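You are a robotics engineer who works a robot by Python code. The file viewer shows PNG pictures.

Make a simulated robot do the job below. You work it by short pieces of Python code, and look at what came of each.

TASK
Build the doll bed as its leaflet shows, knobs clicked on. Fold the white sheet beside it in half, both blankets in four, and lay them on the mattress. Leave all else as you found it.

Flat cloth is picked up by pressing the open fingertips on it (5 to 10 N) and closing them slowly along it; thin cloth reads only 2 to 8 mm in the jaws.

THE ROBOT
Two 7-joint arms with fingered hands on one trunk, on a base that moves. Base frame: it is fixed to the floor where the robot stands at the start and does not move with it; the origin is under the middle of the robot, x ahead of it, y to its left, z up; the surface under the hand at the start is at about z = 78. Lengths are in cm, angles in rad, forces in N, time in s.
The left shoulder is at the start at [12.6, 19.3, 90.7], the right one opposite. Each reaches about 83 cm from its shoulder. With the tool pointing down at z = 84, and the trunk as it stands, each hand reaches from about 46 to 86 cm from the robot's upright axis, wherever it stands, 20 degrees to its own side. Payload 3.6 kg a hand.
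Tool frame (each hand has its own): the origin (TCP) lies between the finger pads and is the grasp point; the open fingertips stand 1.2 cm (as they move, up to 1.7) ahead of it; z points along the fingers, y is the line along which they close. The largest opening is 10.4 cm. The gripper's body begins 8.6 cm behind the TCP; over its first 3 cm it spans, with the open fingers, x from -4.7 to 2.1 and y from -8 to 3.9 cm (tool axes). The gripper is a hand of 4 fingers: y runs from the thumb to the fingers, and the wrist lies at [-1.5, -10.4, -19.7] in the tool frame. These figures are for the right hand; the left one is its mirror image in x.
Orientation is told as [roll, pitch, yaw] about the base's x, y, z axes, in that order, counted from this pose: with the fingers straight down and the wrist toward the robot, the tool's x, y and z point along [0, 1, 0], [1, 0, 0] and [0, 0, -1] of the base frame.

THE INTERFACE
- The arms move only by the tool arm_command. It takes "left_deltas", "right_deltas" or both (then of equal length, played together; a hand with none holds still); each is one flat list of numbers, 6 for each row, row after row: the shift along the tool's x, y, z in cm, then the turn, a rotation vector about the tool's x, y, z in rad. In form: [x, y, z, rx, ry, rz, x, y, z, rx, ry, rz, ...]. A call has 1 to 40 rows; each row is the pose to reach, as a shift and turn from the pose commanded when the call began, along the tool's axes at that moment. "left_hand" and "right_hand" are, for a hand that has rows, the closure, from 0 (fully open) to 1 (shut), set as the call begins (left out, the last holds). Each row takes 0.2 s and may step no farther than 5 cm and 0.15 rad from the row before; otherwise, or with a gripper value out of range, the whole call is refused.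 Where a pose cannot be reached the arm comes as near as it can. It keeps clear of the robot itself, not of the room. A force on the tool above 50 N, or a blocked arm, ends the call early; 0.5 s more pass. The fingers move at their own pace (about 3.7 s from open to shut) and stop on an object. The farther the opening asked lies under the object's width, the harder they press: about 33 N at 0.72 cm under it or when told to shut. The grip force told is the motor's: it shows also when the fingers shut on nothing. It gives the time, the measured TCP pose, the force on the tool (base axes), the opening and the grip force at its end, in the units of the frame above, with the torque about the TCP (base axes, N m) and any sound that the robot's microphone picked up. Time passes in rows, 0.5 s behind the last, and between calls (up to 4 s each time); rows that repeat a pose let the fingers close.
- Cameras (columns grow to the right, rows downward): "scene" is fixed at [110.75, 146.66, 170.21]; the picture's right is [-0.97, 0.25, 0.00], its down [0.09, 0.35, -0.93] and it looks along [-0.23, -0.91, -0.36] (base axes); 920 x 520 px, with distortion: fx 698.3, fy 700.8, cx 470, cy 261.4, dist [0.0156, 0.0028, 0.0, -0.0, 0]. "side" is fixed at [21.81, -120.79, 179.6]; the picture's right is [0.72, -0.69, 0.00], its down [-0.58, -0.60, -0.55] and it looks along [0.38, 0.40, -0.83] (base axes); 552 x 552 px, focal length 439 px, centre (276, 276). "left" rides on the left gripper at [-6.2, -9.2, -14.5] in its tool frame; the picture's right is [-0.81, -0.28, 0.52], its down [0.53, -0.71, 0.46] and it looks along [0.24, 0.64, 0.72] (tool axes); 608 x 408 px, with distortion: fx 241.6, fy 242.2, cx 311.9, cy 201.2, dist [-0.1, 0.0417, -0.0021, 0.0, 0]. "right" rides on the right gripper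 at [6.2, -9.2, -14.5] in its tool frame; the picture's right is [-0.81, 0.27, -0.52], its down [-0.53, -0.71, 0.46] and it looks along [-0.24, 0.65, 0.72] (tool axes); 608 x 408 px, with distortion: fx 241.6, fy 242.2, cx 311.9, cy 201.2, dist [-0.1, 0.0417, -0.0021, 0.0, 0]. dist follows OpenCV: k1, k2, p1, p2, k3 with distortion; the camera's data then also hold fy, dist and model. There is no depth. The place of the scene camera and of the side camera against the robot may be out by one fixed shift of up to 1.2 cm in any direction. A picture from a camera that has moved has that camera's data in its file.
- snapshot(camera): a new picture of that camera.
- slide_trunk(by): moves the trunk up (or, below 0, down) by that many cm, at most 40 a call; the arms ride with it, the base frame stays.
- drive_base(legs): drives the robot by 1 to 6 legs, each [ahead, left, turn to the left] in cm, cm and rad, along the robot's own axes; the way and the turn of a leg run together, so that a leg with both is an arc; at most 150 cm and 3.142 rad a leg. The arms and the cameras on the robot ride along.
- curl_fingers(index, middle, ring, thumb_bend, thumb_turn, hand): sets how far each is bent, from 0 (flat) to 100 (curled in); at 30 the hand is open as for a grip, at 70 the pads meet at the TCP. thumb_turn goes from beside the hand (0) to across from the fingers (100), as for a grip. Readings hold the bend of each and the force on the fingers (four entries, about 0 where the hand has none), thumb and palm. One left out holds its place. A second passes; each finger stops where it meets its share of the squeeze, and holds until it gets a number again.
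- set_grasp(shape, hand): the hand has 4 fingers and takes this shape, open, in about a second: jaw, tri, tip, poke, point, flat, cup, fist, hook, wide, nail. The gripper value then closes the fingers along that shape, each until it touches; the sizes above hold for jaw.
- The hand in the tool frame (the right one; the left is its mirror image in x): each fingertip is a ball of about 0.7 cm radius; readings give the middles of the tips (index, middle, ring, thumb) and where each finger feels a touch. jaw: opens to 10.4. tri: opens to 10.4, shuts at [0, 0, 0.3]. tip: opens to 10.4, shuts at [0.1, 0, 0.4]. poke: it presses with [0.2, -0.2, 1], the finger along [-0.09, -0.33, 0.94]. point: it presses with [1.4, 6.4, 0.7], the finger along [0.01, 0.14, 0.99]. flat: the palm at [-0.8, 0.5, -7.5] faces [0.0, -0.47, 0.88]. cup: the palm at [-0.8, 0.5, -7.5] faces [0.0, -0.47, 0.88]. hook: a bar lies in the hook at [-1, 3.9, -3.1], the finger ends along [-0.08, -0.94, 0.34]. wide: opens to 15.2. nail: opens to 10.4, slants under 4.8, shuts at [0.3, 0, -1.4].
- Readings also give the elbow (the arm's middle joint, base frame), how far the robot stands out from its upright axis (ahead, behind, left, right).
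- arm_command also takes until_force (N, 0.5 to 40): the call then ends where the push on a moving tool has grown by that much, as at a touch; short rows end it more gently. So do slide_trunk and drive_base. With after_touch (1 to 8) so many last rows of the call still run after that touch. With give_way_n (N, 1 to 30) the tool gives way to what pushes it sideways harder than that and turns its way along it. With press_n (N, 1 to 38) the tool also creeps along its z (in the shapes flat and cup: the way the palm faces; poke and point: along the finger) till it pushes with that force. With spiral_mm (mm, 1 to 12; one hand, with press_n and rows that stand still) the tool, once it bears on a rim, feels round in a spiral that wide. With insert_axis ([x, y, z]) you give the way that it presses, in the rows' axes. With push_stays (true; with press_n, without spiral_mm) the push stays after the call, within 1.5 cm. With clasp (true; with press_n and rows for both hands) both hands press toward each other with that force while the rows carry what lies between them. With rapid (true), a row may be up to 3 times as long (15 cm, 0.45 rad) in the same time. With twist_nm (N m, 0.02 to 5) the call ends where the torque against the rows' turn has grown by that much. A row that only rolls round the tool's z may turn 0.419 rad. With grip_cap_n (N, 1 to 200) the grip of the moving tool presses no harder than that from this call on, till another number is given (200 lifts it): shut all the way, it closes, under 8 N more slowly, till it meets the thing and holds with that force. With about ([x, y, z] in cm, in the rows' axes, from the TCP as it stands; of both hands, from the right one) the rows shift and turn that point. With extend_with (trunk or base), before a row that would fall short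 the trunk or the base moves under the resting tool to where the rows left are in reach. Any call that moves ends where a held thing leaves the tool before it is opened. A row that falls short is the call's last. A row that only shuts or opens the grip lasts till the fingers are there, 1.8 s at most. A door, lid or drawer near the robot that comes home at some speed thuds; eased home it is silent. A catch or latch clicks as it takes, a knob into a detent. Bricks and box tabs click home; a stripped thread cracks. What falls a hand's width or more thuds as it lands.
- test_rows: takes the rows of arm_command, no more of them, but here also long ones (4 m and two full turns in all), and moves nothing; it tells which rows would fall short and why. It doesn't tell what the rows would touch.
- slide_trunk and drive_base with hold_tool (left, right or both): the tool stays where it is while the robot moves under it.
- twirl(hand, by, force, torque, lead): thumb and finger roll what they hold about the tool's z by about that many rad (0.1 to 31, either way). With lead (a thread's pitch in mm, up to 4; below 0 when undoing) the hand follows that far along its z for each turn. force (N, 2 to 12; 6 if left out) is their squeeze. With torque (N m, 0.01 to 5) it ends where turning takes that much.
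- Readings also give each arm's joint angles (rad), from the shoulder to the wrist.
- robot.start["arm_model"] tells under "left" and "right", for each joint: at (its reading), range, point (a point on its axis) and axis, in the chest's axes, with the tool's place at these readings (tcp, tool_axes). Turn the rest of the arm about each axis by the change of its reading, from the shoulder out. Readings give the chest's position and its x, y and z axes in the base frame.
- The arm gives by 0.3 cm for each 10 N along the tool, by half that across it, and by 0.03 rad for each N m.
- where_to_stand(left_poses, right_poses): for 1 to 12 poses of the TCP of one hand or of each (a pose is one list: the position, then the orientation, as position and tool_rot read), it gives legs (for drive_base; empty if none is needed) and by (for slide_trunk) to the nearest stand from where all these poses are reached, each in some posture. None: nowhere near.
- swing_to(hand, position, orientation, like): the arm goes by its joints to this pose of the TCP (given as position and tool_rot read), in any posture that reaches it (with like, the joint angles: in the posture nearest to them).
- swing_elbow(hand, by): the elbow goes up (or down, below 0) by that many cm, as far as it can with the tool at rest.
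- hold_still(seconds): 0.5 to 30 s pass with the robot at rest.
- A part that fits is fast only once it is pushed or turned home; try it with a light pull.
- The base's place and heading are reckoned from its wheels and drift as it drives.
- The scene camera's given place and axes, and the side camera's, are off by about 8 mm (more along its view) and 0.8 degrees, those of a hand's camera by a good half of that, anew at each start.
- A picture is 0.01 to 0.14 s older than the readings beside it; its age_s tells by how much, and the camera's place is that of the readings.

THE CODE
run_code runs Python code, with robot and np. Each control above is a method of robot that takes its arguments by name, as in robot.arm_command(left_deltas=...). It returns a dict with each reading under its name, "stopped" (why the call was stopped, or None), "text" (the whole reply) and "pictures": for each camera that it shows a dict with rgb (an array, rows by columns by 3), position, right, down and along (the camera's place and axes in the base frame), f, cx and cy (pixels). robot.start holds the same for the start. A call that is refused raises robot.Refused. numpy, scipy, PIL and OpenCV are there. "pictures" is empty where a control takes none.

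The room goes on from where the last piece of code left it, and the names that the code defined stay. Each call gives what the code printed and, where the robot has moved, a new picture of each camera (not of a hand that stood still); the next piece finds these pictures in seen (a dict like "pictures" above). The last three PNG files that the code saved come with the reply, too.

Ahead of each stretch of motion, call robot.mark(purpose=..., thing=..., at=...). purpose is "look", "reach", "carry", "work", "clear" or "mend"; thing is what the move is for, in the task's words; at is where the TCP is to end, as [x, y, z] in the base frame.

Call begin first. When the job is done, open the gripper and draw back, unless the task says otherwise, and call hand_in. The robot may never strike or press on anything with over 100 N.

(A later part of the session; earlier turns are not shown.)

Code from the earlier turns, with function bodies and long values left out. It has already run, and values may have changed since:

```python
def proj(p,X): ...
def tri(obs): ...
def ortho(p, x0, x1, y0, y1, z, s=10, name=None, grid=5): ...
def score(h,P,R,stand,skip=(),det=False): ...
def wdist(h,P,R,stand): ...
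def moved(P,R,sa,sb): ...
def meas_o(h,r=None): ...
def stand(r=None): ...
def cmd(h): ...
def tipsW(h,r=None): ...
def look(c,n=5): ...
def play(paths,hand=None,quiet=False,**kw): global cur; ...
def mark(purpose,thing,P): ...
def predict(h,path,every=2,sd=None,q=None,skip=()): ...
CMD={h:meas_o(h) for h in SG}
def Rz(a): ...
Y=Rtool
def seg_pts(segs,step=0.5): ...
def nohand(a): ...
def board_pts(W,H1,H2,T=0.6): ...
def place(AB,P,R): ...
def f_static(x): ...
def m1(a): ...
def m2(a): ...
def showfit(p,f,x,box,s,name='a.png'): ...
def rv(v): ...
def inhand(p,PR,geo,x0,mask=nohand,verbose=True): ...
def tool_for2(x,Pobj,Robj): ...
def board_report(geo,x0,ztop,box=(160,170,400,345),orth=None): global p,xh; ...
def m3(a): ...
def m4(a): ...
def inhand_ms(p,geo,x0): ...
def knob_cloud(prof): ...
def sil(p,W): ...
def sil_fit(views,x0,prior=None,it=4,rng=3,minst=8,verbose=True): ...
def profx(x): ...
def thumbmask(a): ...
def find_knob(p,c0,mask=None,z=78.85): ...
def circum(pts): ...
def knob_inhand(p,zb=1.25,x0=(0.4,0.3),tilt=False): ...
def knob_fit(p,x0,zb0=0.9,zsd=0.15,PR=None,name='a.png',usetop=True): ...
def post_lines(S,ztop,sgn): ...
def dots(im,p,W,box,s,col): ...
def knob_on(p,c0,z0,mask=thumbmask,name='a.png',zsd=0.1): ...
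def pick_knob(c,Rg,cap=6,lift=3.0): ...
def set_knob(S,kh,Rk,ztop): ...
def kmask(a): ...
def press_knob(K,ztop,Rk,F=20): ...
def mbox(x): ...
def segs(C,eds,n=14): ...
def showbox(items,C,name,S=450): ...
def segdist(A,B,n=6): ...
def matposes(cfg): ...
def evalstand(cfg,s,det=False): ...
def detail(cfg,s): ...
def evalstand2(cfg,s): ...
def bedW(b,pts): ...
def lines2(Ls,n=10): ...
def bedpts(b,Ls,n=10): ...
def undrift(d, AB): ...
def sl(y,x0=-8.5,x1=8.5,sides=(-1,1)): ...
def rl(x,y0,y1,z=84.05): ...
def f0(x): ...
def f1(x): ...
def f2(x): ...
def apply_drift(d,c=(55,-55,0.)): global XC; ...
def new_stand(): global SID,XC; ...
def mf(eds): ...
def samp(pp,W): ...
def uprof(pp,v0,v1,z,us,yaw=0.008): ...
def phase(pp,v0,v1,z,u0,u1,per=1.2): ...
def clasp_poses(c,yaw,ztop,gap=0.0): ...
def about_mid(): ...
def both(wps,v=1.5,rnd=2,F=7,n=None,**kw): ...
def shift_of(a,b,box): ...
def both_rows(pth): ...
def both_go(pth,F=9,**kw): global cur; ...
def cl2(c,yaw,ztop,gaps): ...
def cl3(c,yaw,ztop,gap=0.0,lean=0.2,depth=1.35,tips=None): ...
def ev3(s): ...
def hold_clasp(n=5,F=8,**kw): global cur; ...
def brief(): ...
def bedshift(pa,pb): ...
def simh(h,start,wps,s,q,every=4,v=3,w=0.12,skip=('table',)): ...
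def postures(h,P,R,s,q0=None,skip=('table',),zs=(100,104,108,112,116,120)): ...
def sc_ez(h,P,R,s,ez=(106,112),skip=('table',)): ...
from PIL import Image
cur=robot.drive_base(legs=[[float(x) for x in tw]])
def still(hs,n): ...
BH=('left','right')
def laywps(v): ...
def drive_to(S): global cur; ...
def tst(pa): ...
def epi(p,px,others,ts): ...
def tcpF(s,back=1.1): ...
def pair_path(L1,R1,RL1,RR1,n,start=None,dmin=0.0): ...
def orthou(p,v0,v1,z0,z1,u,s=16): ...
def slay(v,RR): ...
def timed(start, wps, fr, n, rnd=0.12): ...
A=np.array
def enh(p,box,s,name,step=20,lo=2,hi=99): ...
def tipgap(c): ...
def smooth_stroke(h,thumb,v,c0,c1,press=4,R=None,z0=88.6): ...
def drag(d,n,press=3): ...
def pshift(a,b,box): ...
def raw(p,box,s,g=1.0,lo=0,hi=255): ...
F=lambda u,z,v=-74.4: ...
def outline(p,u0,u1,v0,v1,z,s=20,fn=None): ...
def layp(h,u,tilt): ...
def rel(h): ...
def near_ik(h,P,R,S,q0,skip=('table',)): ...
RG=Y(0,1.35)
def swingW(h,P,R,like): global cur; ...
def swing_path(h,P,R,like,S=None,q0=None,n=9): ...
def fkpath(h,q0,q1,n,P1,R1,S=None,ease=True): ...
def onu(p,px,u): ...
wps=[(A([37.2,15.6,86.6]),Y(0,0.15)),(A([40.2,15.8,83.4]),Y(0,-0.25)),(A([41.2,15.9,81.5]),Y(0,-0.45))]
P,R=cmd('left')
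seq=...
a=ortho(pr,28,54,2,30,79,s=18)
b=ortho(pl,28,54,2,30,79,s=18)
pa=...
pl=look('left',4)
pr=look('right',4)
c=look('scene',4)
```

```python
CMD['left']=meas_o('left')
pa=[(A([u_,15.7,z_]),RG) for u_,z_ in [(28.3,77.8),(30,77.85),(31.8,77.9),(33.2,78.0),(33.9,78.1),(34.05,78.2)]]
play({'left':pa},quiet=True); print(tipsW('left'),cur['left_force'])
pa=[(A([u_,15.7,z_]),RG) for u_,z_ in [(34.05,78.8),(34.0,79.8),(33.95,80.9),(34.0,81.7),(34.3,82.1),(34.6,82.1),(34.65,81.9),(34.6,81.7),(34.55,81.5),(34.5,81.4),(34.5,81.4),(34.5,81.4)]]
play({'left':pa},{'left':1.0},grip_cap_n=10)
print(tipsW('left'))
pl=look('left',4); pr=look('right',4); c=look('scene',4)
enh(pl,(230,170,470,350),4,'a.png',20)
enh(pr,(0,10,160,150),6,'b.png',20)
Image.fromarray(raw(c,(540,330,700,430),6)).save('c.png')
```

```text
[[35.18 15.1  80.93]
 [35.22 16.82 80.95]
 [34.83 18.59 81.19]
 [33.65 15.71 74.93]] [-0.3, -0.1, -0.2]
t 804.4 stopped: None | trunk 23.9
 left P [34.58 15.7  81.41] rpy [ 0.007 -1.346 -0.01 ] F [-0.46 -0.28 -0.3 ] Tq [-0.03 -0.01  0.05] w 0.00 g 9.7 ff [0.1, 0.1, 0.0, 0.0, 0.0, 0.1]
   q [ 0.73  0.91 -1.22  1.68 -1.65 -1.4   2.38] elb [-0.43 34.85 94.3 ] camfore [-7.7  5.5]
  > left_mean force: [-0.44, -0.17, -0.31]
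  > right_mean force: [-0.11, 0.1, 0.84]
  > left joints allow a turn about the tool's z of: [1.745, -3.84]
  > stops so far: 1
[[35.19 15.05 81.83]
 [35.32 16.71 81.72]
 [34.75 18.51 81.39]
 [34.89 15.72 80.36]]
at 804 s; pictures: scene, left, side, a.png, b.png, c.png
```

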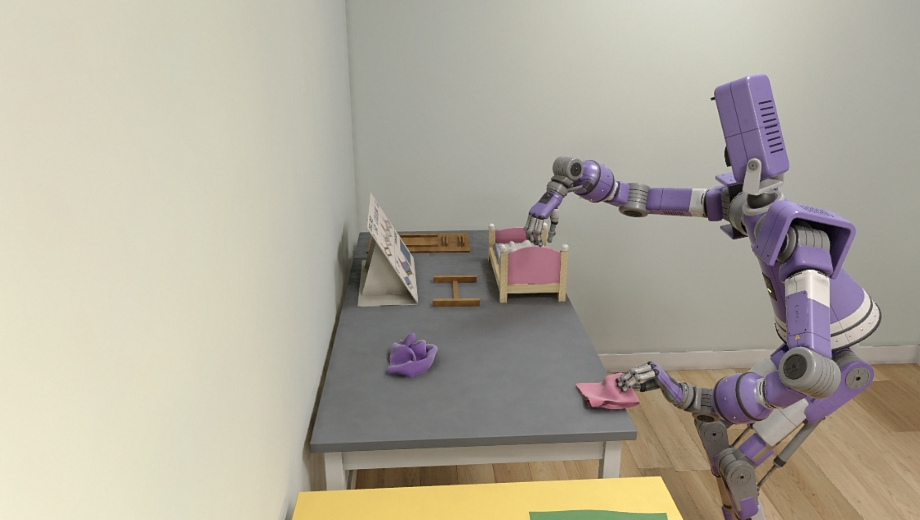

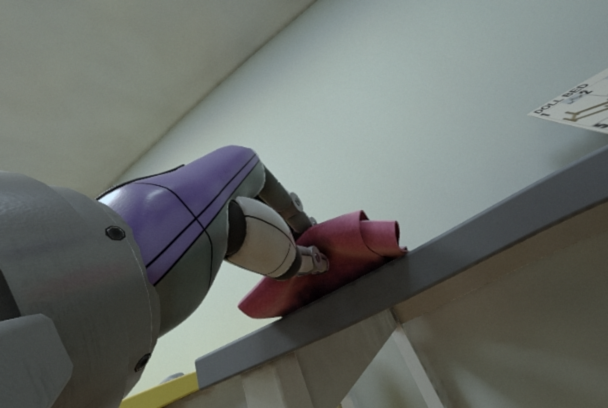

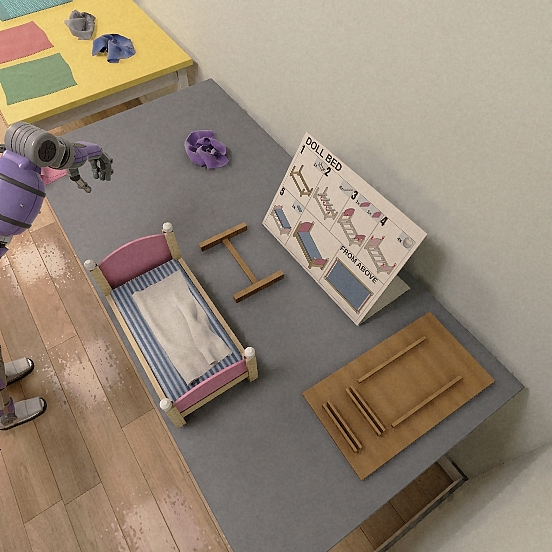

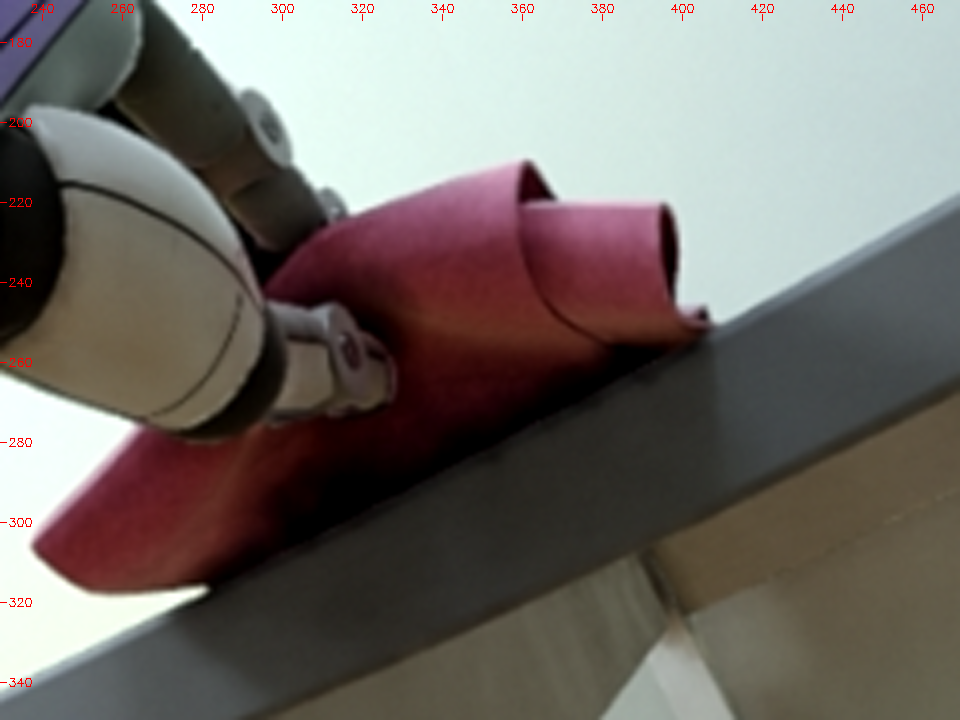

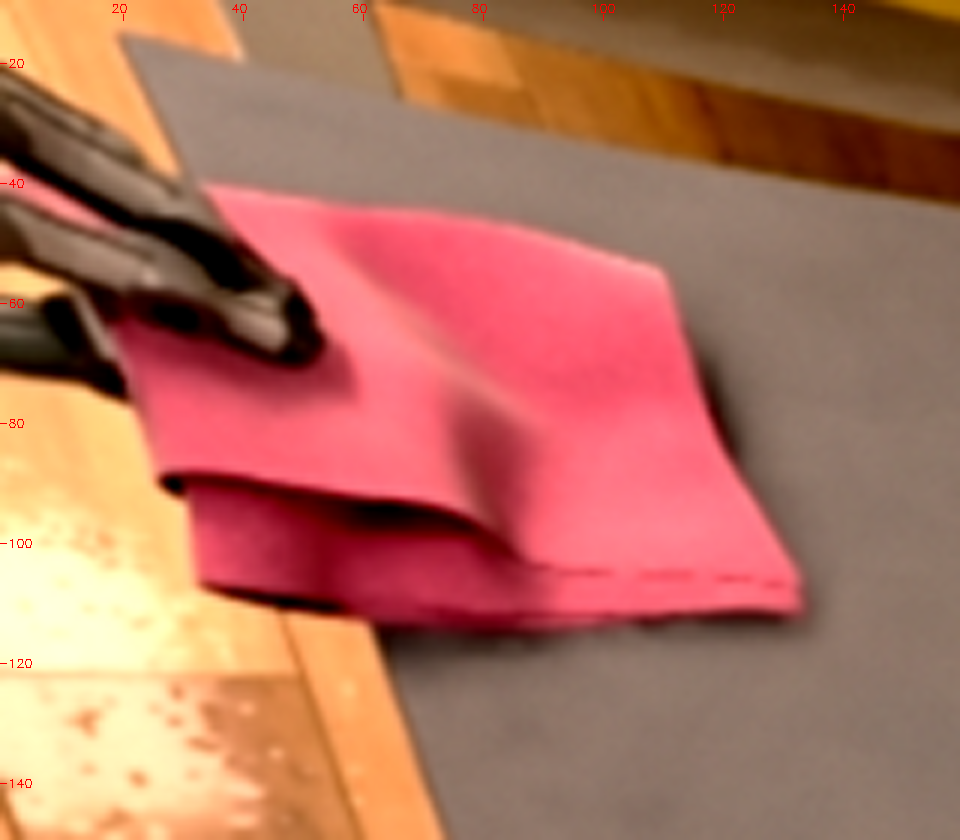

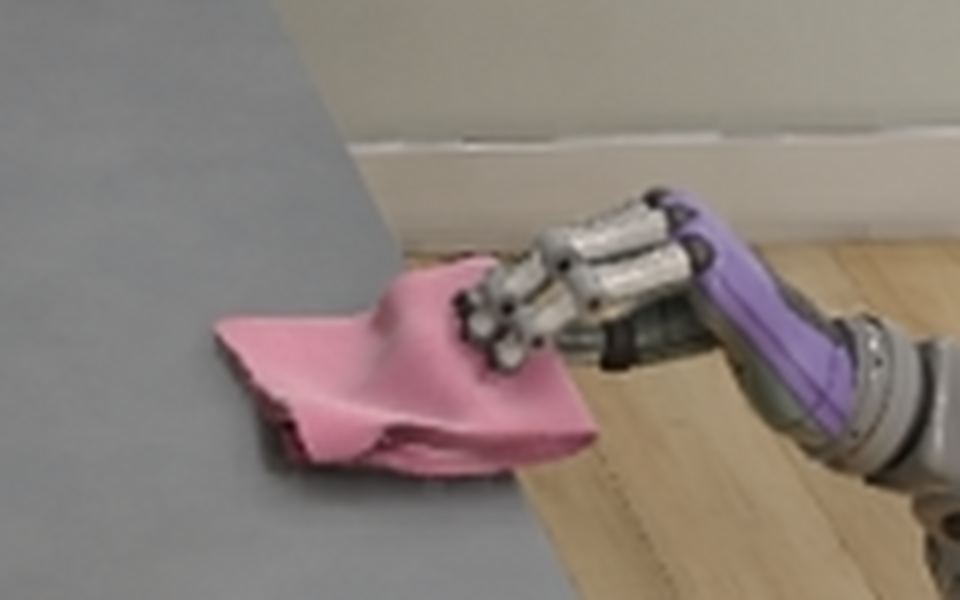

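```python
CMD['left']=meas_o('left')
vb=-70.0
lay=[([53,vb,112],Y(0,0.95)),([54,vb,98],Y(0,0.85)),([45.3,vb,89.2],Y(0,1.0)),([40,vb,94],Y(0,1.0))]
res=[]
for su in (-22,-18,-14,-10):
    for sv in (-50,-56,-62,-68,-74):
      for hd in (-0.3,-0.15,0,0.15):
        S=(su,sv,hd,23.9)
        sc=[score('left',P,R,S) for P,R in lay]; wd=[wdist('left',P,R,S) for P,R in lay]
        res.append((min(min(sc),(min(wd)-24)),S,np.round(sc,1),np.round(wd)))
res.sort(key=lambda x:-x[0])
for r_ in res[:10]: print('  ',r_[1],r_[2],r_[3])
for r_ in [x for x in res if x[1][1]>=-56][:5]: print('  ',r_[1],r_[2],r_[3])
```

```text
(-22, -50, -0.3, 23.9) [5.  5.2 3.9 5.9] [54. 56. 54. 48.]
   (-22, -56, -0.3, 23.9) [7.2 5.8 3.9 7.3] [50. 52. 50. 44.]
   (-22, -56, -0.15, 23.9) [4.7 4.9 3.9 6.2] [53. 55. 53. 47.]
   (-22, -62, -0.3, 23.9) [9.4 5.8 3.9 8.5] [47. 49. 47. 41.]
   (-22, -62, -0.15, 23.9) [6.7 5.8 3.9 7.9] [50. 52. 49. 43.]
   (-22, -62, 0, 23.9) [4.4 4.6 3.9 6.3] [53. 55. 52. 46.]
   (-22, -68, -0.3, 23.9) [11.1  5.8  3.9  7.8] [44. 47. 44. 38.]
   (-22, -68, -0.15, 23.9) [8.8 5.8 3.9 9.4] [47. 50. 47. 40.]
   (-22, -68, 0, 23.9) [6.2 5.8 3.9 8.1] [50. 53. 49. 43.]
   (-22, -68, 0.15, 23.9) [4.  4.2 3.9 6.3] [53. 56. 52. 46.]
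   (-22, -50, -0.3, 23.9) [5.  5.2 3.9 5.9] [54. 56. 54. 48.]
   (-22, -56, -0.3, 23.9) [7.2 5.8 3.9 7.3] [50. 52. 50. 44.]
   (-22, -56, -0.15, 23.9) [4.7 4.9 3.9 6.2] [53. 55. 53. 47.]
   (-18, -50, -0.3, 23.9) [5.5 5.8 3.9 5.4] [51. 53. 51. 46.]
   (-18, -56, -0.3, 23.9) [7.6 5.8 3.9 6.2] [47. 49. 47. 42.]
at 804 s; pictures: none, as the robot has not moved
```

```python
S3=(-16,-56,-0.25,23.9)
Pc,Rc=moved(A([52,vb+1,112.]),Y(0,0.95),S3,stand()); print(Pc)
pa=timed(cmd('left'),[(A([37.5,15,90.]),Y(0.02,1.15)),(A([45,8,102.]),Rz(0.1)@Y(0,1.0)),(Pc,Rc)],[0.3,0.65,1],20,rnd=0.2)
q=predict('left',pa,every=3,skip=('table',))
q2=simh('left',(A([52,vb+1,112.]),Y(0,0.95)),lay[1:],S3,q,every=3)
print(tst({'left':pa}))
```

```text
[ 54.4   -5.32 112.  ]
0 [34.7  15.67 81.75] [ 0.72  0.92 -1.24  1.7  -1.63 -1.39  2.37] elb [-0.3  35.03 94.62] room 52.3 self 13.6 dq 0.02 cam [-7.7  5.5]
3 [36.13 15.33 85.97] [ 0.75  1.02 -1.19  1.92 -1.44 -1.27  2.21] elb [-0.12 37.12 97.3 ] room 51.5 self 14.8 dq 0.08 cam [-8.6  3.9]
6 [38.28 14.18 91.08] [ 0.86  1.08 -1.14  2.13 -1.14 -1.19  1.99] elb [ 1.32 38.24 99.73] room 49.7 self 15.6 dq 0.11 cam [-9.2  2. ]
9 [41.79 11.   96.86] [ 1.02  0.98 -1.05  2.22 -0.79 -1.2   1.63] elb [ 5.12 36.24 99.05] room 45.2 self 14.5 dq 0.12 cam [-9.1  2.5]
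12 [ 45.64   6.93 102.49] [ 1.23  0.78 -1.    2.18 -0.5  -1.31  1.33] elb [11.13 31.62 98.54] room 40.0 self 12.5 dq 0.09 cam [-8.  5.]
15 [ 50.13   0.74 107.45] [ 1.44  0.49 -1.01  1.97 -0.42 -1.43  1.17] elb [17.68 23.76 99.8 ] room 33.7 self 9.7 dq 0.10 cam [-6.9  6.4]
18 [ 54.08  -4.87 111.66] [ 1.61  0.26 -1.02  1.69 -0.39 -1.47  1.13] elb [ 21.58  16.57 103.35] room 29.6 self 7.2 dq 0.08 cam [-6.6  6.8]
19 [ 54.4   -5.32 112.  ] [ 1.62  0.23 -1.02  1.66 -0.39 -1.47  1.12] elb [ 21.76  15.91 103.58] room 29.3 self 7.0 dq 0.03 cam [-6.5  6.9]
0 [ 52.4  -69.2  109.23] [ 1.58  0.23 -1.03  1.64 -0.41 -1.44  1.16] elb [ 23.98 -41.38 102.42] room 8.0 self 7.0 dq 0.04 cam [-6.8  6.6]
3 [ 53.58 -69.79 100.91] [ 1.48  0.22 -1.07  1.51 -0.48 -1.34  1.27] elb [ 22.42 -41.63  99.38] room 7.7 self 6.9 dq 0.05 cam [-7.7  5.5]
6 [ 50.15 -70.    94.1 ] [ 1.34  0.23 -1.18  1.53 -0.66 -1.37  1.43] elb [ 20.09 -40.77  95.81] room 3.3 self 6.7 dq 0.08 cam [-8.2  4.7]
9 [ 44.16 -70.    90.23] [ 1.22  0.24 -1.28  1.61 -0.87 -1.48  1.52] elb [ 17.33 -39.93  92.66] room 5.4 self 6.2 dq 0.06 cam [-8.1  5. ]
11 [ 40. -70.  94.] [ 1.21  0.24 -1.29  1.81 -0.87 -1.61  1.38] elb [ 17.23 -39.75  92.56] room 10.9 self 6.3 dq 0.10 cam [-7.   6.4]
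True
at 804 s; pictures: scene, side
```

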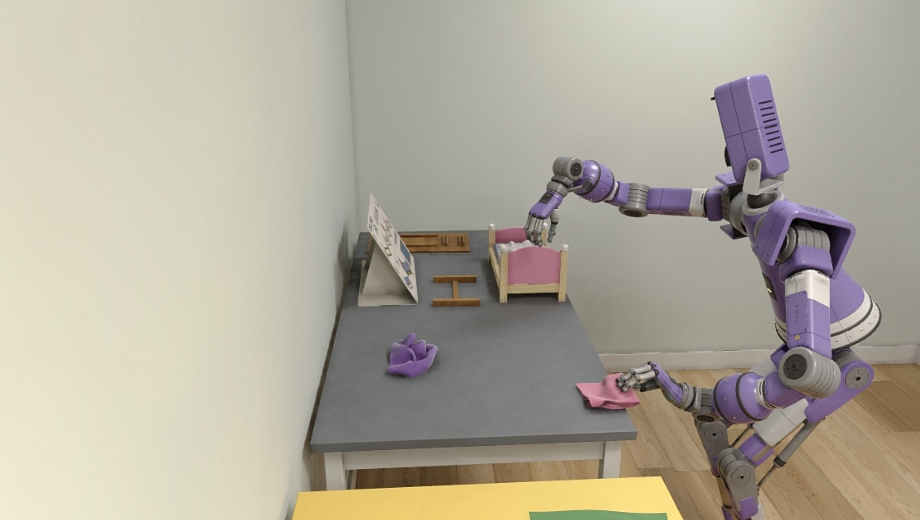

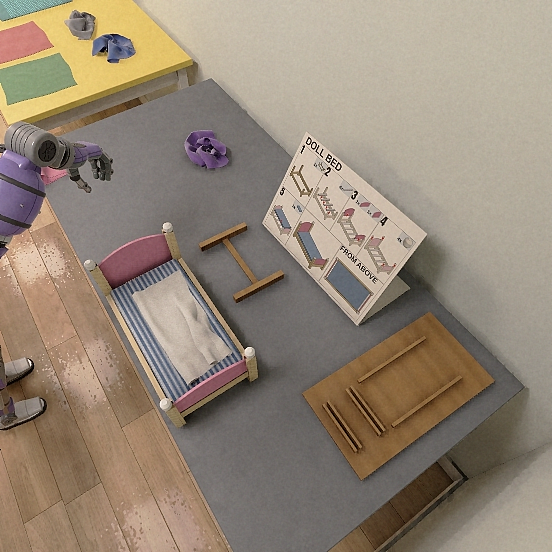

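```python
for S in [(-16,-62,-0.2,23.9),(-18,-66,-0.15,23.9)]:
    print(S)
    q2=simh('left',(A([52,vb+1,112.]),Y(0,0.95)),lay[1:],S,q,every=2)
```

```text
(-16, -62, -0.2, 23.9)
0 [ 52.4  -69.2  109.23] [ 1.56  0.35 -1.02  1.76 -0.35 -1.4   1.15] elb [ 22.96 -41.77 102.12] room 8.8 self 8.2 dq 0.11 cam [-6.9  6.5]
2 [ 53.19 -69.59 103.68] [ 1.48  0.34 -1.04  1.69 -0.41 -1.34  1.22] elb [ 21.87 -41.94  99.93] room 8.5 self 8.1 dq 0.04 cam [-7.5  5.8]
4 [ 53.98 -69.99  98.13] [ 1.41  0.31 -1.07  1.59 -0.46 -1.27  1.29] elb [ 20.8  -42.44  98.07] room 5.9 self 7.8 dq 0.05 cam [-8.  5.]
6 [ 50.15 -70.    94.1 ] [ 1.31  0.35 -1.16  1.66 -0.63 -1.32  1.42] elb [ 18.83 -41.19  95.51] room 3.3 self 7.8 dq 0.09 cam [-8.3  4.5]
8 [ 46.2  -70.    90.11] [ 1.21  0.36 -1.26  1.69 -0.82 -1.39  1.54] elb [ 16.72 -40.5   93.26] room 4.5 self 7.6 dq 0.09 cam [-8.5  4.2]
10 [ 42.08 -70.    92.11] [ 1.18  0.37 -1.27  1.85 -0.86 -1.49  1.45] elb [ 15.85 -39.87  92.52] room 8.1 self 7.6 dq 0.11 cam [-7.8  5.4]
11 [ 40. -70.  94.] [ 1.17  0.37 -1.28  1.95 -0.86 -1.56  1.38] elb [ 15.81 -39.82  92.5 ] room 10.9 self 7.6 dq 0.10 cam [-7.3  6.1]
(-18, -66, -0.15, 23.9)
0 [ 52.4  -69.2  109.23] [ 1.56  0.38 -0.99  1.72 -0.31 -1.29  1.15] elb [ 19.82 -42.79 102.34] room 11.4 self 8.6 dq 0.17 cam [-7.3  6. ]
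2 [ 53.19 -69.59 103.68] [ 1.48  0.36 -1.02  1.65 -0.37 -1.23  1.21] elb [ 18.82 -43.17 100.18] room 10.7 self 8.4 dq 0.04 cam [-7.8  5.4]
4 [ 53.98 -69.99  98.13] [ 1.42  0.34 -1.04  1.55 -0.43 -1.16  1.28] elb [ 17.85 -43.89  98.34] room 5.9 self 8.0 dq 0.05 cam [-8.3  4.6]
6 [ 50.15 -70.    94.1 ] [ 1.29  0.37 -1.1   1.64 -0.63 -1.2   1.4 ] elb [ 15.39 -42.64  95.29] room 3.3 self 8.1 dq 0.10 cam [-8.6  4. ]
8 [ 46.2  -70.    90.11] [ 1.19  0.39 -1.19  1.67 -0.82 -1.26  1.54] elb [ 13.15 -41.68  93.12] room 4.5 self 8.0 dq 0.10 cam [-8.9  3.4]
10 [ 42.08 -70.    92.11] [ 1.15  0.42 -1.2   1.85 -0.85 -1.36  1.46] elb [ 12.1  -40.65  92.45] room 8.1 self 8.1 dq 0.11 cam [-8.3  4.5]
11 [ 40. -70.  94.] [ 1.14  0.43 -1.2   1.96 -0.84 -1.43  1.39] elb [ 11.99 -40.35  92.45] room 10.9 self 8.2 dq 0.11 cam [-7.9  5.3]
at 804 s; pictures: none, as the robot has not moved
```

```python
S3=(-16,-60,-0.22,23.9)
Pc,Rc=moved(A([51,vb+1,111.5]),Y(0,0.95),S3,stand()); print(Pc)
mark('carry','pink blanket',[45.3,vb,89.2])
pa=timed(cmd('left'),[(A([37.5,15,90.]),Y(0.02,1.15)),(A([45,8,102.]),Rz(0.1)@Y(0,1.0)),(Pc,Rc)],[0.33,0.67,1],20,rnd=0.2)
if tst({'left':pa}): play({'left':pa})
look('scene',1)
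pl=look('left',4); pr=look('right',4); c=look('scene',4); s=look('side',4)
x,y=proj(c,[Pc])[0].astype(int); x2,y2=proj(s,[Pc])[0].astype(int)
Image.fromarray(np.hstack([raw(c,(x-50,y-30,x+50,y+70),6),raw(s,(max(x2-50,0),y2-40,max(x2-50,0)+100,y2+60),6)])).save('a.png')
enh(pl,(200,170,470,400),3,'b.png',20)
```

```text
[ 52.72  -3.64 111.5 ]
t 808.6 stopped: None | trunk 23.9
 left P [ 52.76  -3.57 111.47] rpy [ 0.007 -0.955  0.176] F [-0.2  -0.03 -0.5 ] Tq [-0.   -0.04 -0.01] w 0.00 g 10.0 ff [0.1, 0.1, 0.0, 0.0, 0.0, 0.0]
   q [ 1.61  0.32 -1.    1.8  -0.38 -1.48  1.1 ] elb [ 20.99  18.37 102.4 ] camfore [-6.4  7. ]
  > left joints allow a turn about the tool's z of: [4.363, -1.745]
  > stops so far: 1
at 809 s; pictures: scene, left, side, a.png, b.png
```

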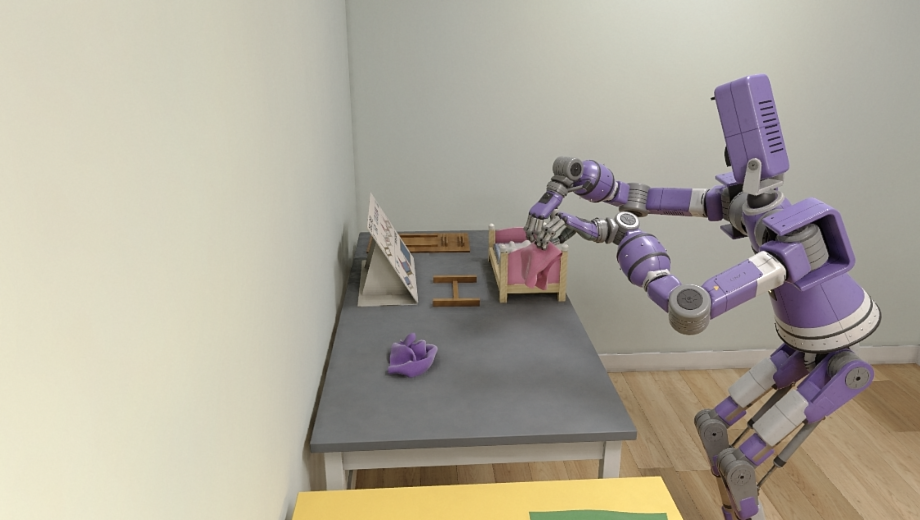

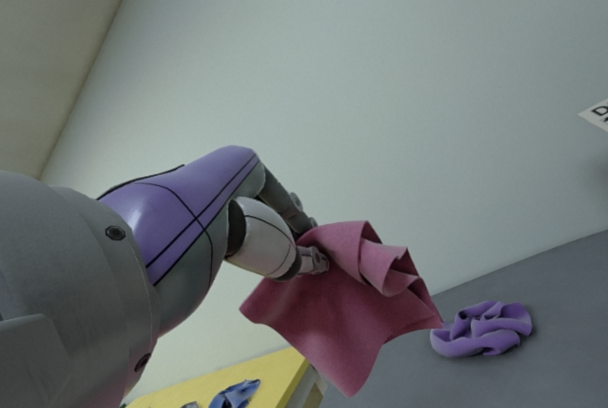

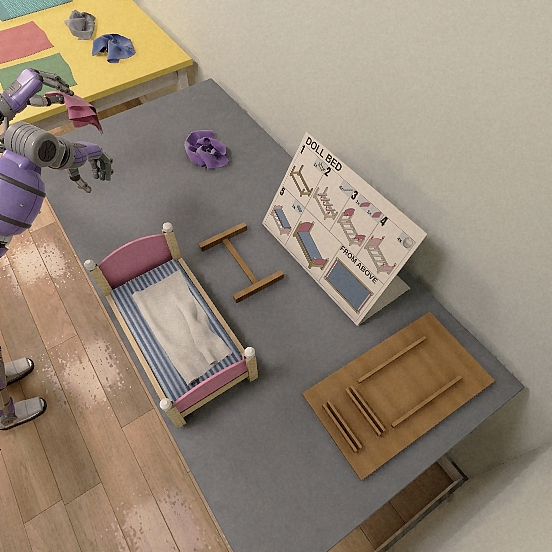

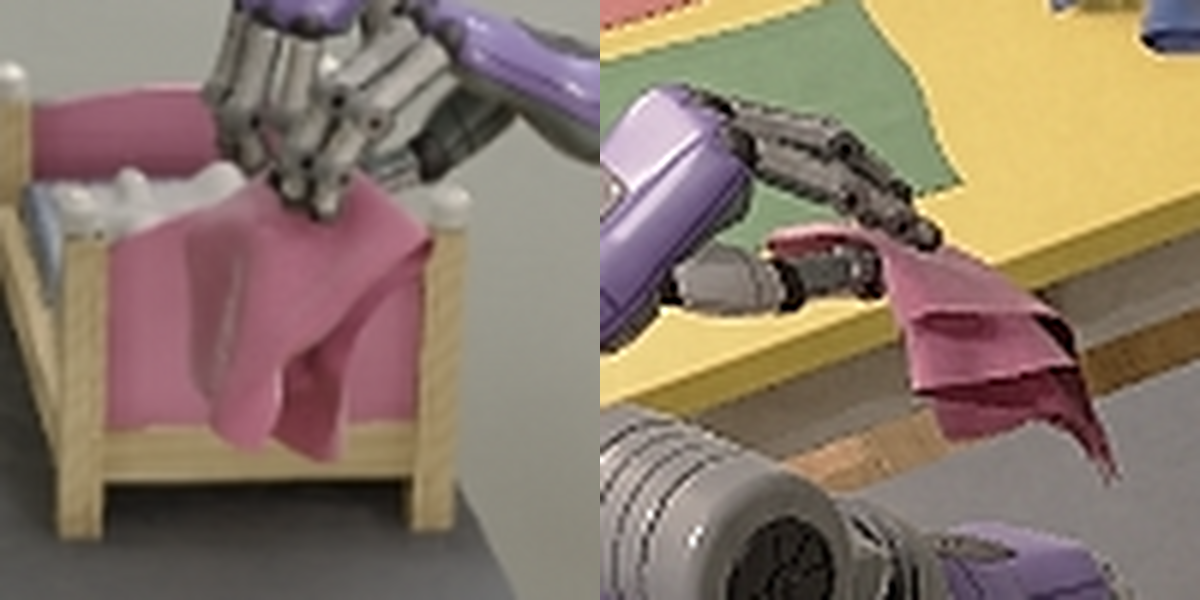

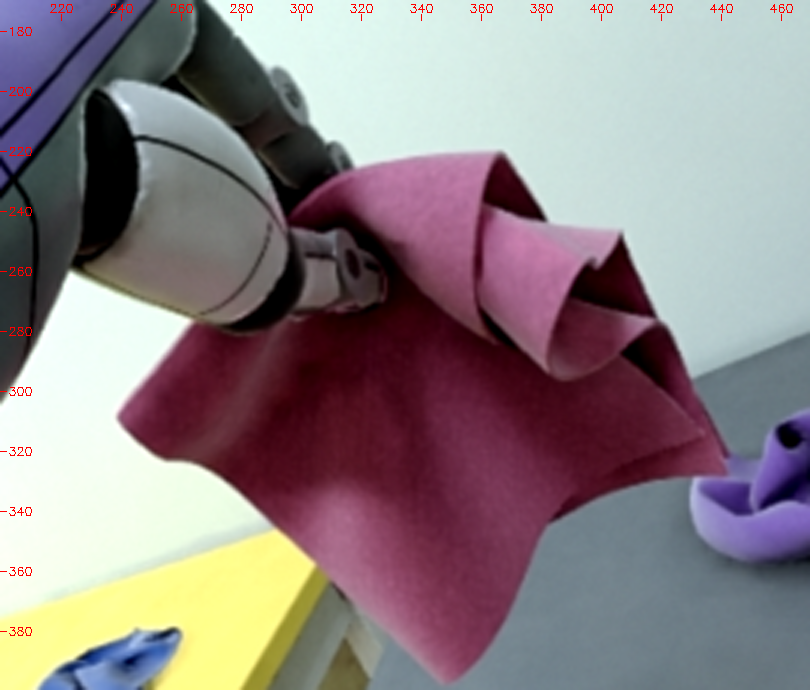

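```python
print(x,y,tri([(pl,(350,396)),(c,(x-50+335/6,y-30+460/6))]),tri([(pl,(441,327)),(s,(max(x2-50,0)+515/6,y2-40+480/6))]))
drive_to(S3)
look('scene',1)
pl=look('left',4); pr=look('right',4); s=look('side',4)
a=ortho(pr,34,62,-85,-40,85.7,s=14); b=ortho(pl,34,62,-85,-40,85.7,s=14); d=ortho(s,34,62,-85,-40,85.7,s=14)
Image.fromarray(np.vstack([a,b,d])).save('a.png')
```

```text
540 243 (array([ 51.56,  -0.21, 100.1 ]), [array([-0.1,  0.7]), array([-0.1, -0.1])]) (array([ 56.53,  -7.85, 100.35]), [array([-1.2, -0.9]), array([0.1, 0.4])])
twist [  5.76 -53.04  -0.18]
t 814.4 stopped: None | trunk 23.9
 left P [ 50.4  -70.37 111.43] rpy [ 0.005 -0.955 -0.009] F [-0.2  -0.03 -0.7 ] Tq [-0.02 -0.06  0.01] w 0.00 g 10.0 ff [0.1, 0.1, 0.0, 0.0, 0.0, 0.0]
   q [ 1.61  0.32 -1.    1.8  -0.38 -1.47  1.1 ] elb [ 23.27 -42.9  102.3 ] camfore [-6.4  7. ]
 right P [ 40.75 -93.3  103.95] rpy [0.    0.    0.464] F [0.69 0.12 1.  ] Tq [-0.03  0.15  0.  ] w 2.94 g 0.1 ff [0.0, 0.0, 0.0, 0.1, 0.0, 0.1]
   q [ 1.86  0.68 -0.87  1.36  1.34 -1.42 -0.14] elb [   6.54 -104.52  111.  ] camfore [2.4 9.2]
  > stops so far: 1
[-17.3  -60.22  -0.23  23.9 ]
at 815 s; pictures: scene, right, left, side, a.png
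```

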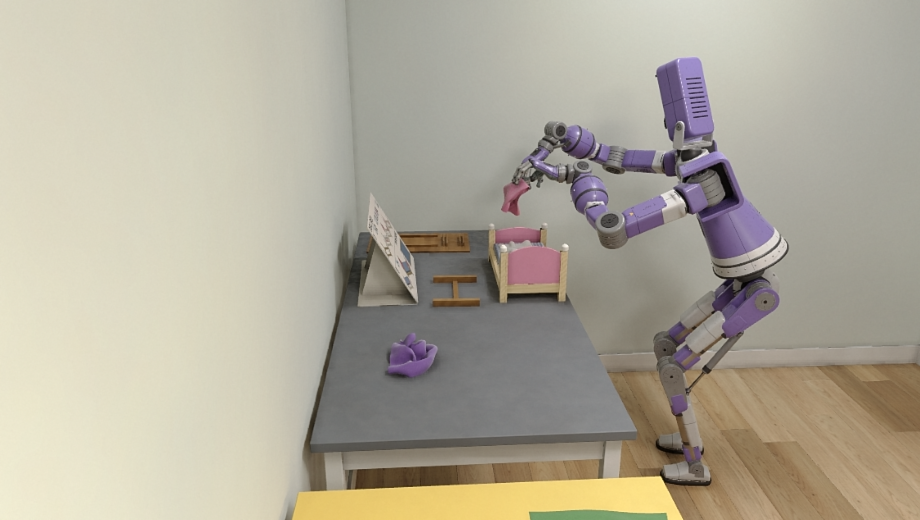

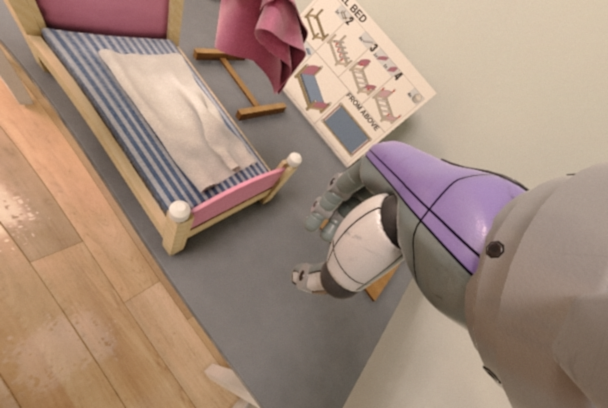

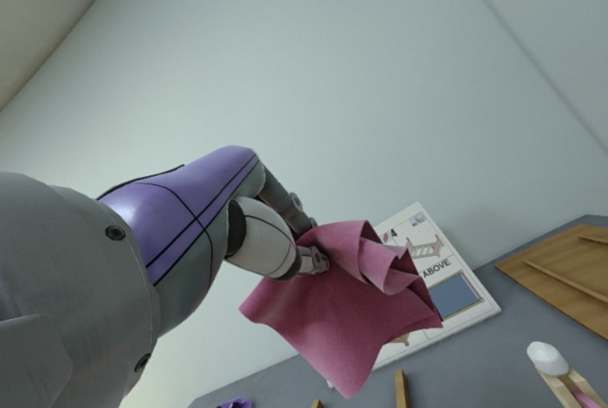

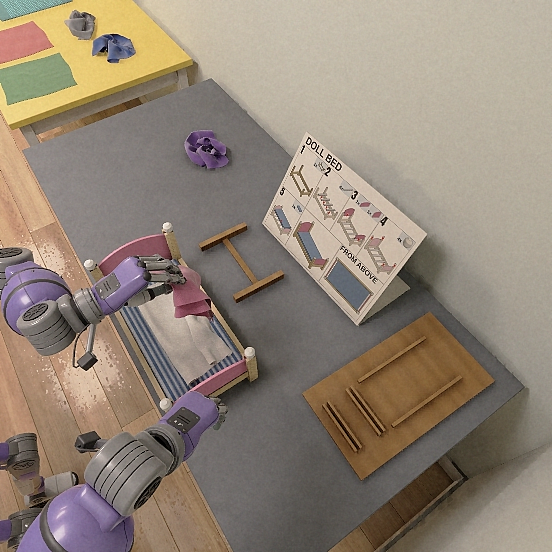

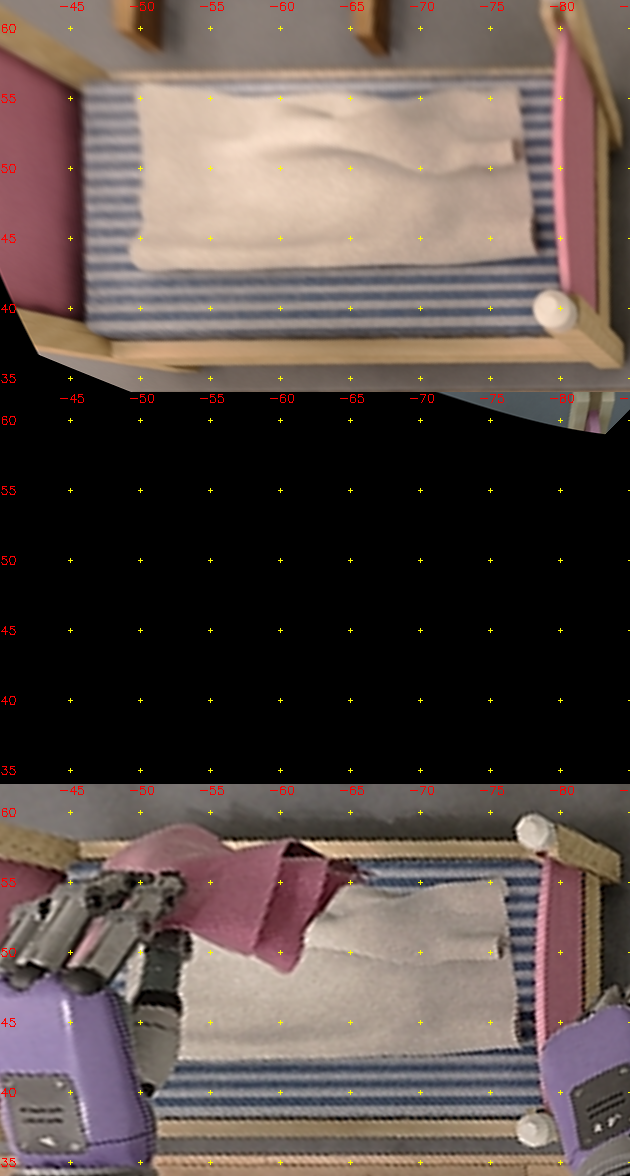

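```python
apply_drift([0.05,0.7,0])
for h in BH: CMD[h]=meas_o(h)
vb=-70.0
wps=[(A([56,vb,101.]),Y(0,1.0)),(A([55,vb,97.8]),Y(0,1.02)),(A([49.5,vb,93.6]),Y(0,1.05)),(A([44.6,vb,89.8]),Y(0,1.05))]
pa=timed(cmd('left'),wps,[0.3,0.43,0.72,1],22,rnd=0.1)
q=predict('left',pa,every=4,skip=('table',))
if tst({'left':pa}): play({'left':pa})
look('scene',1)
pl=look('left',4); pr=look('right',4); s=look('side',4)
a=ortho(pr,34,62,-85,-55,87,s=18); d=ortho(s,34,62,-85,-55,87,s=18)
Image.fromarray(np.hstack([a,d])).save('a.png')
enh(pr,(110,60,320,240),4,'b.png',20)
enh(pl,(200,170,470,400),3,'c.png',20)
```

```text
0 [ 50.63 -69.68 111.09] [ 1.58  0.29 -1.    1.74 -0.39 -1.44  1.12] elb [ 22.52 -42.18 102.52] room 9.3 self 7.7 dq 0.06 cam [-6.6  6.8]
4 [ 53.97 -69.88 104.82] [ 1.49  0.28 -1.04  1.56 -0.53 -1.27  1.27] elb [ 21.31 -42.29 100.04] room 8.9 self 7.5 dq 0.06 cam [-7.9  5.2]
8 [ 55.24 -70.    98.64] [ 1.4   0.25 -1.07  1.41 -0.7  -1.17  1.44] elb [ 19.79 -42.87  97.54] room 3.9 self 7.2 dq 0.04 cam [-8.8  3.6]
12 [ 51.71 -70.    95.29] [ 1.29  0.27 -1.09  1.49 -0.82 -1.22  1.48] elb [ 17.73 -42.07  94.8 ] room 2.0 self 7.0 dq 0.03 cam [-8.8  3.5]
16 [ 47.93 -70.    92.38] [ 1.18  0.27 -1.12  1.57 -0.93 -1.27  1.51] elb [ 15.51 -41.39  92.45] room 4.5 self 6.6 dq 0.02 cam [-8.7  3.7]
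20 [ 44.77 -70.    89.93] [ 1.1   0.27 -1.14  1.61 -1.01 -1.31  1.52] elb [ 13.53 -40.97  90.72] room 4.4 self 6.2 dq 0.01 cam [-8.7  3.8]
21 [ 44.6 -70.   89.8] [ 1.09  0.27 -1.14  1.61 -1.01 -1.31  1.52] elb [ 13.42 -40.95  90.63] room 4.3 self 6.2 dq 0.00 cam [-8.7  3.8]
t 820.0 stopped: None | trunk 23.9
 left P [ 44.61 -70.11  89.81] rpy [-0.003 -1.052  0.   ] F [-0.21  0.06 -0.5 ] Tq [-0.01 -0.05 -0.01] w 0.00 g 10.8 ff [0.1, 0.2, 0.1, 0.1, 0.0, 0.0]
   q [ 1.2   0.33 -1.26  1.66 -0.95 -1.41  1.57] elb [ 15.72 -40.43  92.  ] camfore [-8.5  4.3]
  > left joints allow a turn about the tool's z of: [5.411, -2.269]
  > stops so far: 1
at 820 s; pictures: scene, left, side, a.png, b.png, c.png
```

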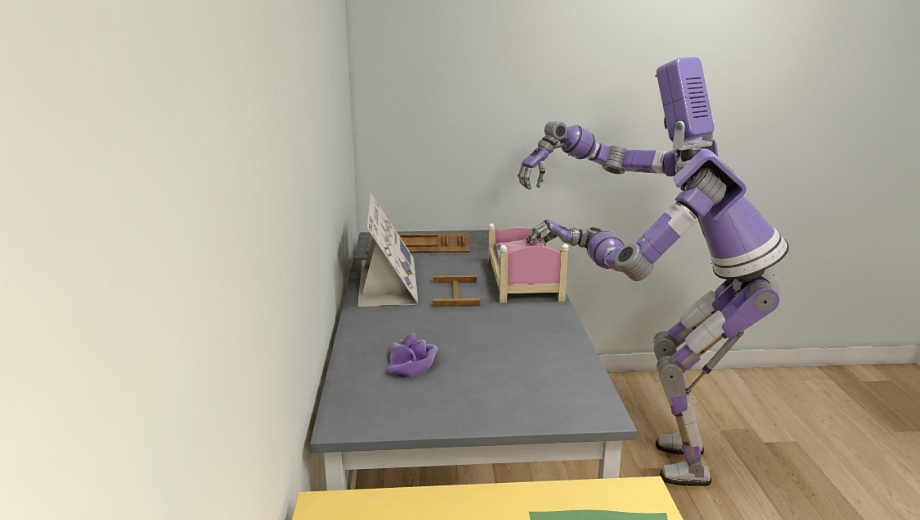

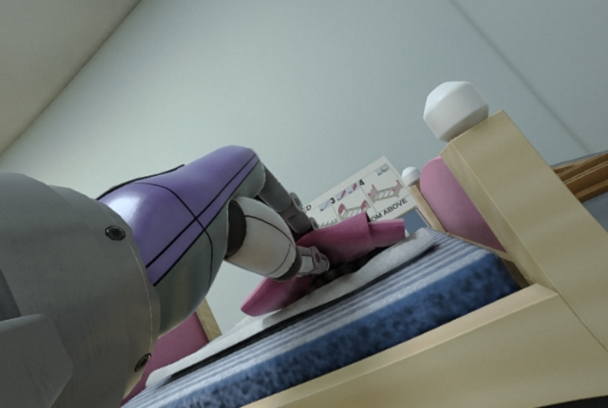

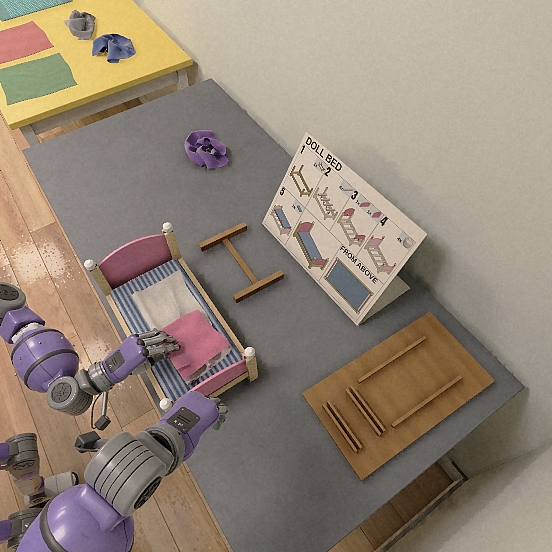

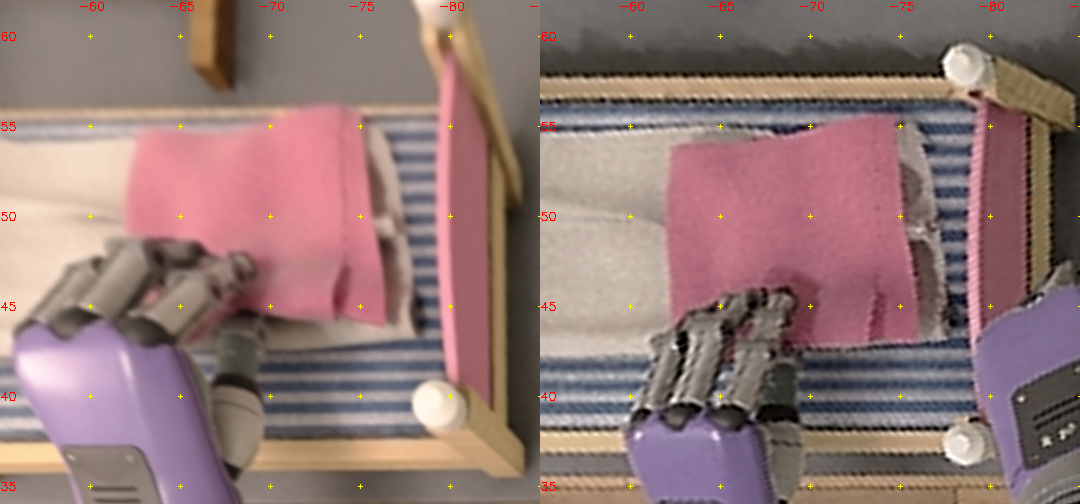

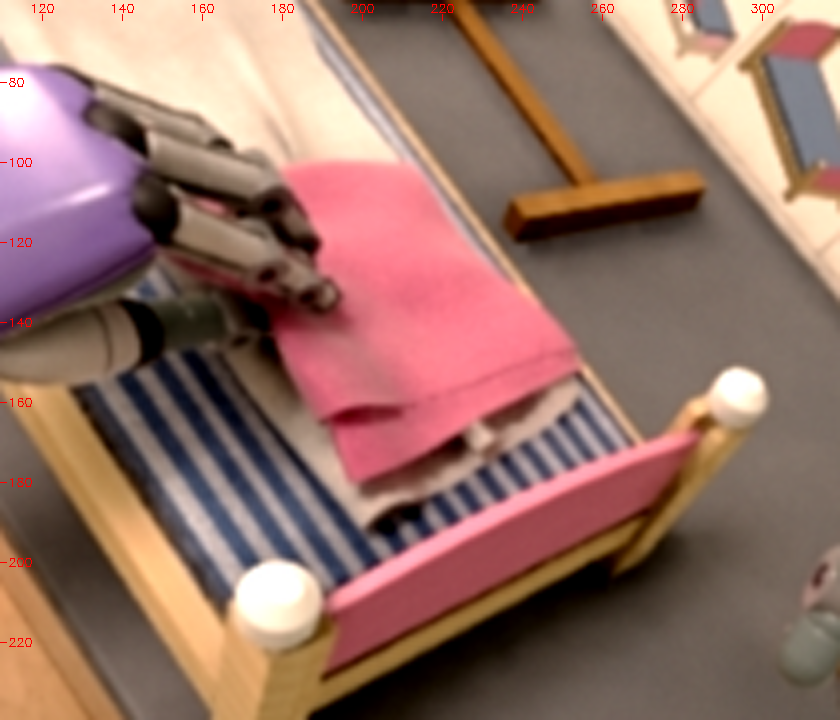

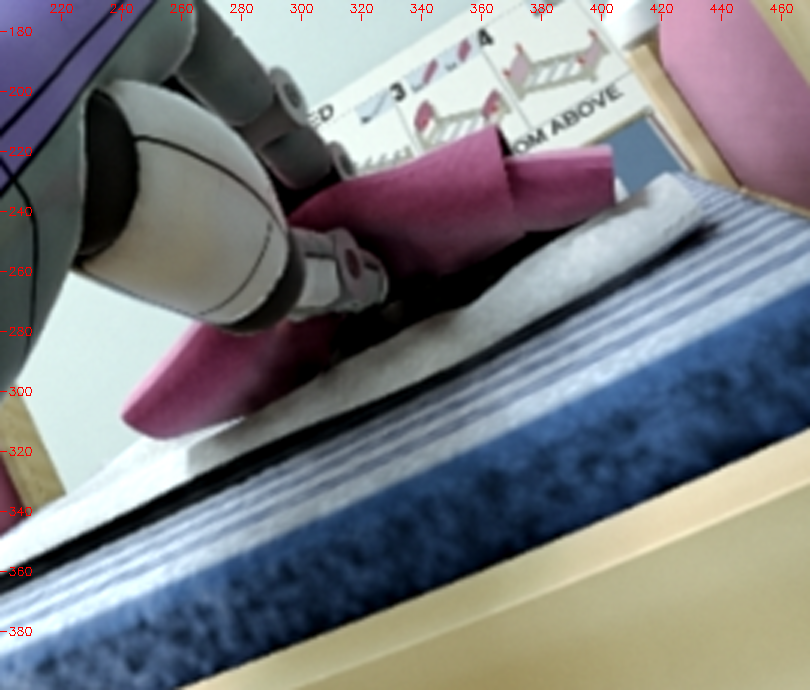

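```python
CMD['left']=meas_o('left')
P,R=cmd('left')
mark('clear','pink blanket',[39,vb,98])
seq=[(0.1,0.1),(0.2,0.25),(0.3,0.4),(0.2,0.55),(-0.5,0.7),(-2.0,0.85),(-3.8,1.1),(-5.2,1.9),(-6,3.6),(-6.2,5.8),(-6,7.6),(-5.8,8.4)]
pa=[(P+A([du,0,dz]),R) for du,dz in seq]
play({'left':pa},{'left':0.68})
look('scene',1)
pl=look('left',4); pr=look('right',4); s=look('side',4)
a=ortho(pr,34,62,-85,-42,87,s=14); d=ortho(s,34,62,-85,-42,87,s=14)
Image.fromarray(np.hstack([a,d])).save('a.png')
enh(pr,(90,40,320,240),4,'b.png',20)
```

```text
t 822.8 stopped: None | trunk 23.9
 left P [ 38.74 -70.12  98.21] rpy [-0.003 -1.051  0.   ] F [-0.44 -0.38 -0.6 ] Tq [-0.02 -0.06  0.05] w 3.24 g 0.0 ff [0.0, 0.0, 0.0, 0.0, 0.0, 0.0]
   q [ 1.22  0.33 -1.22  2.01 -0.9  -1.59  1.27] elb [ 16.21 -40.35  92.4 ] camfore [-6.6  6.8]
  > left joints allow a turn about the tool's z of: [5.585, -1.745]
  > stops so far: 1
at 823 s; pictures: scene, left, side, a.png, b.png
```

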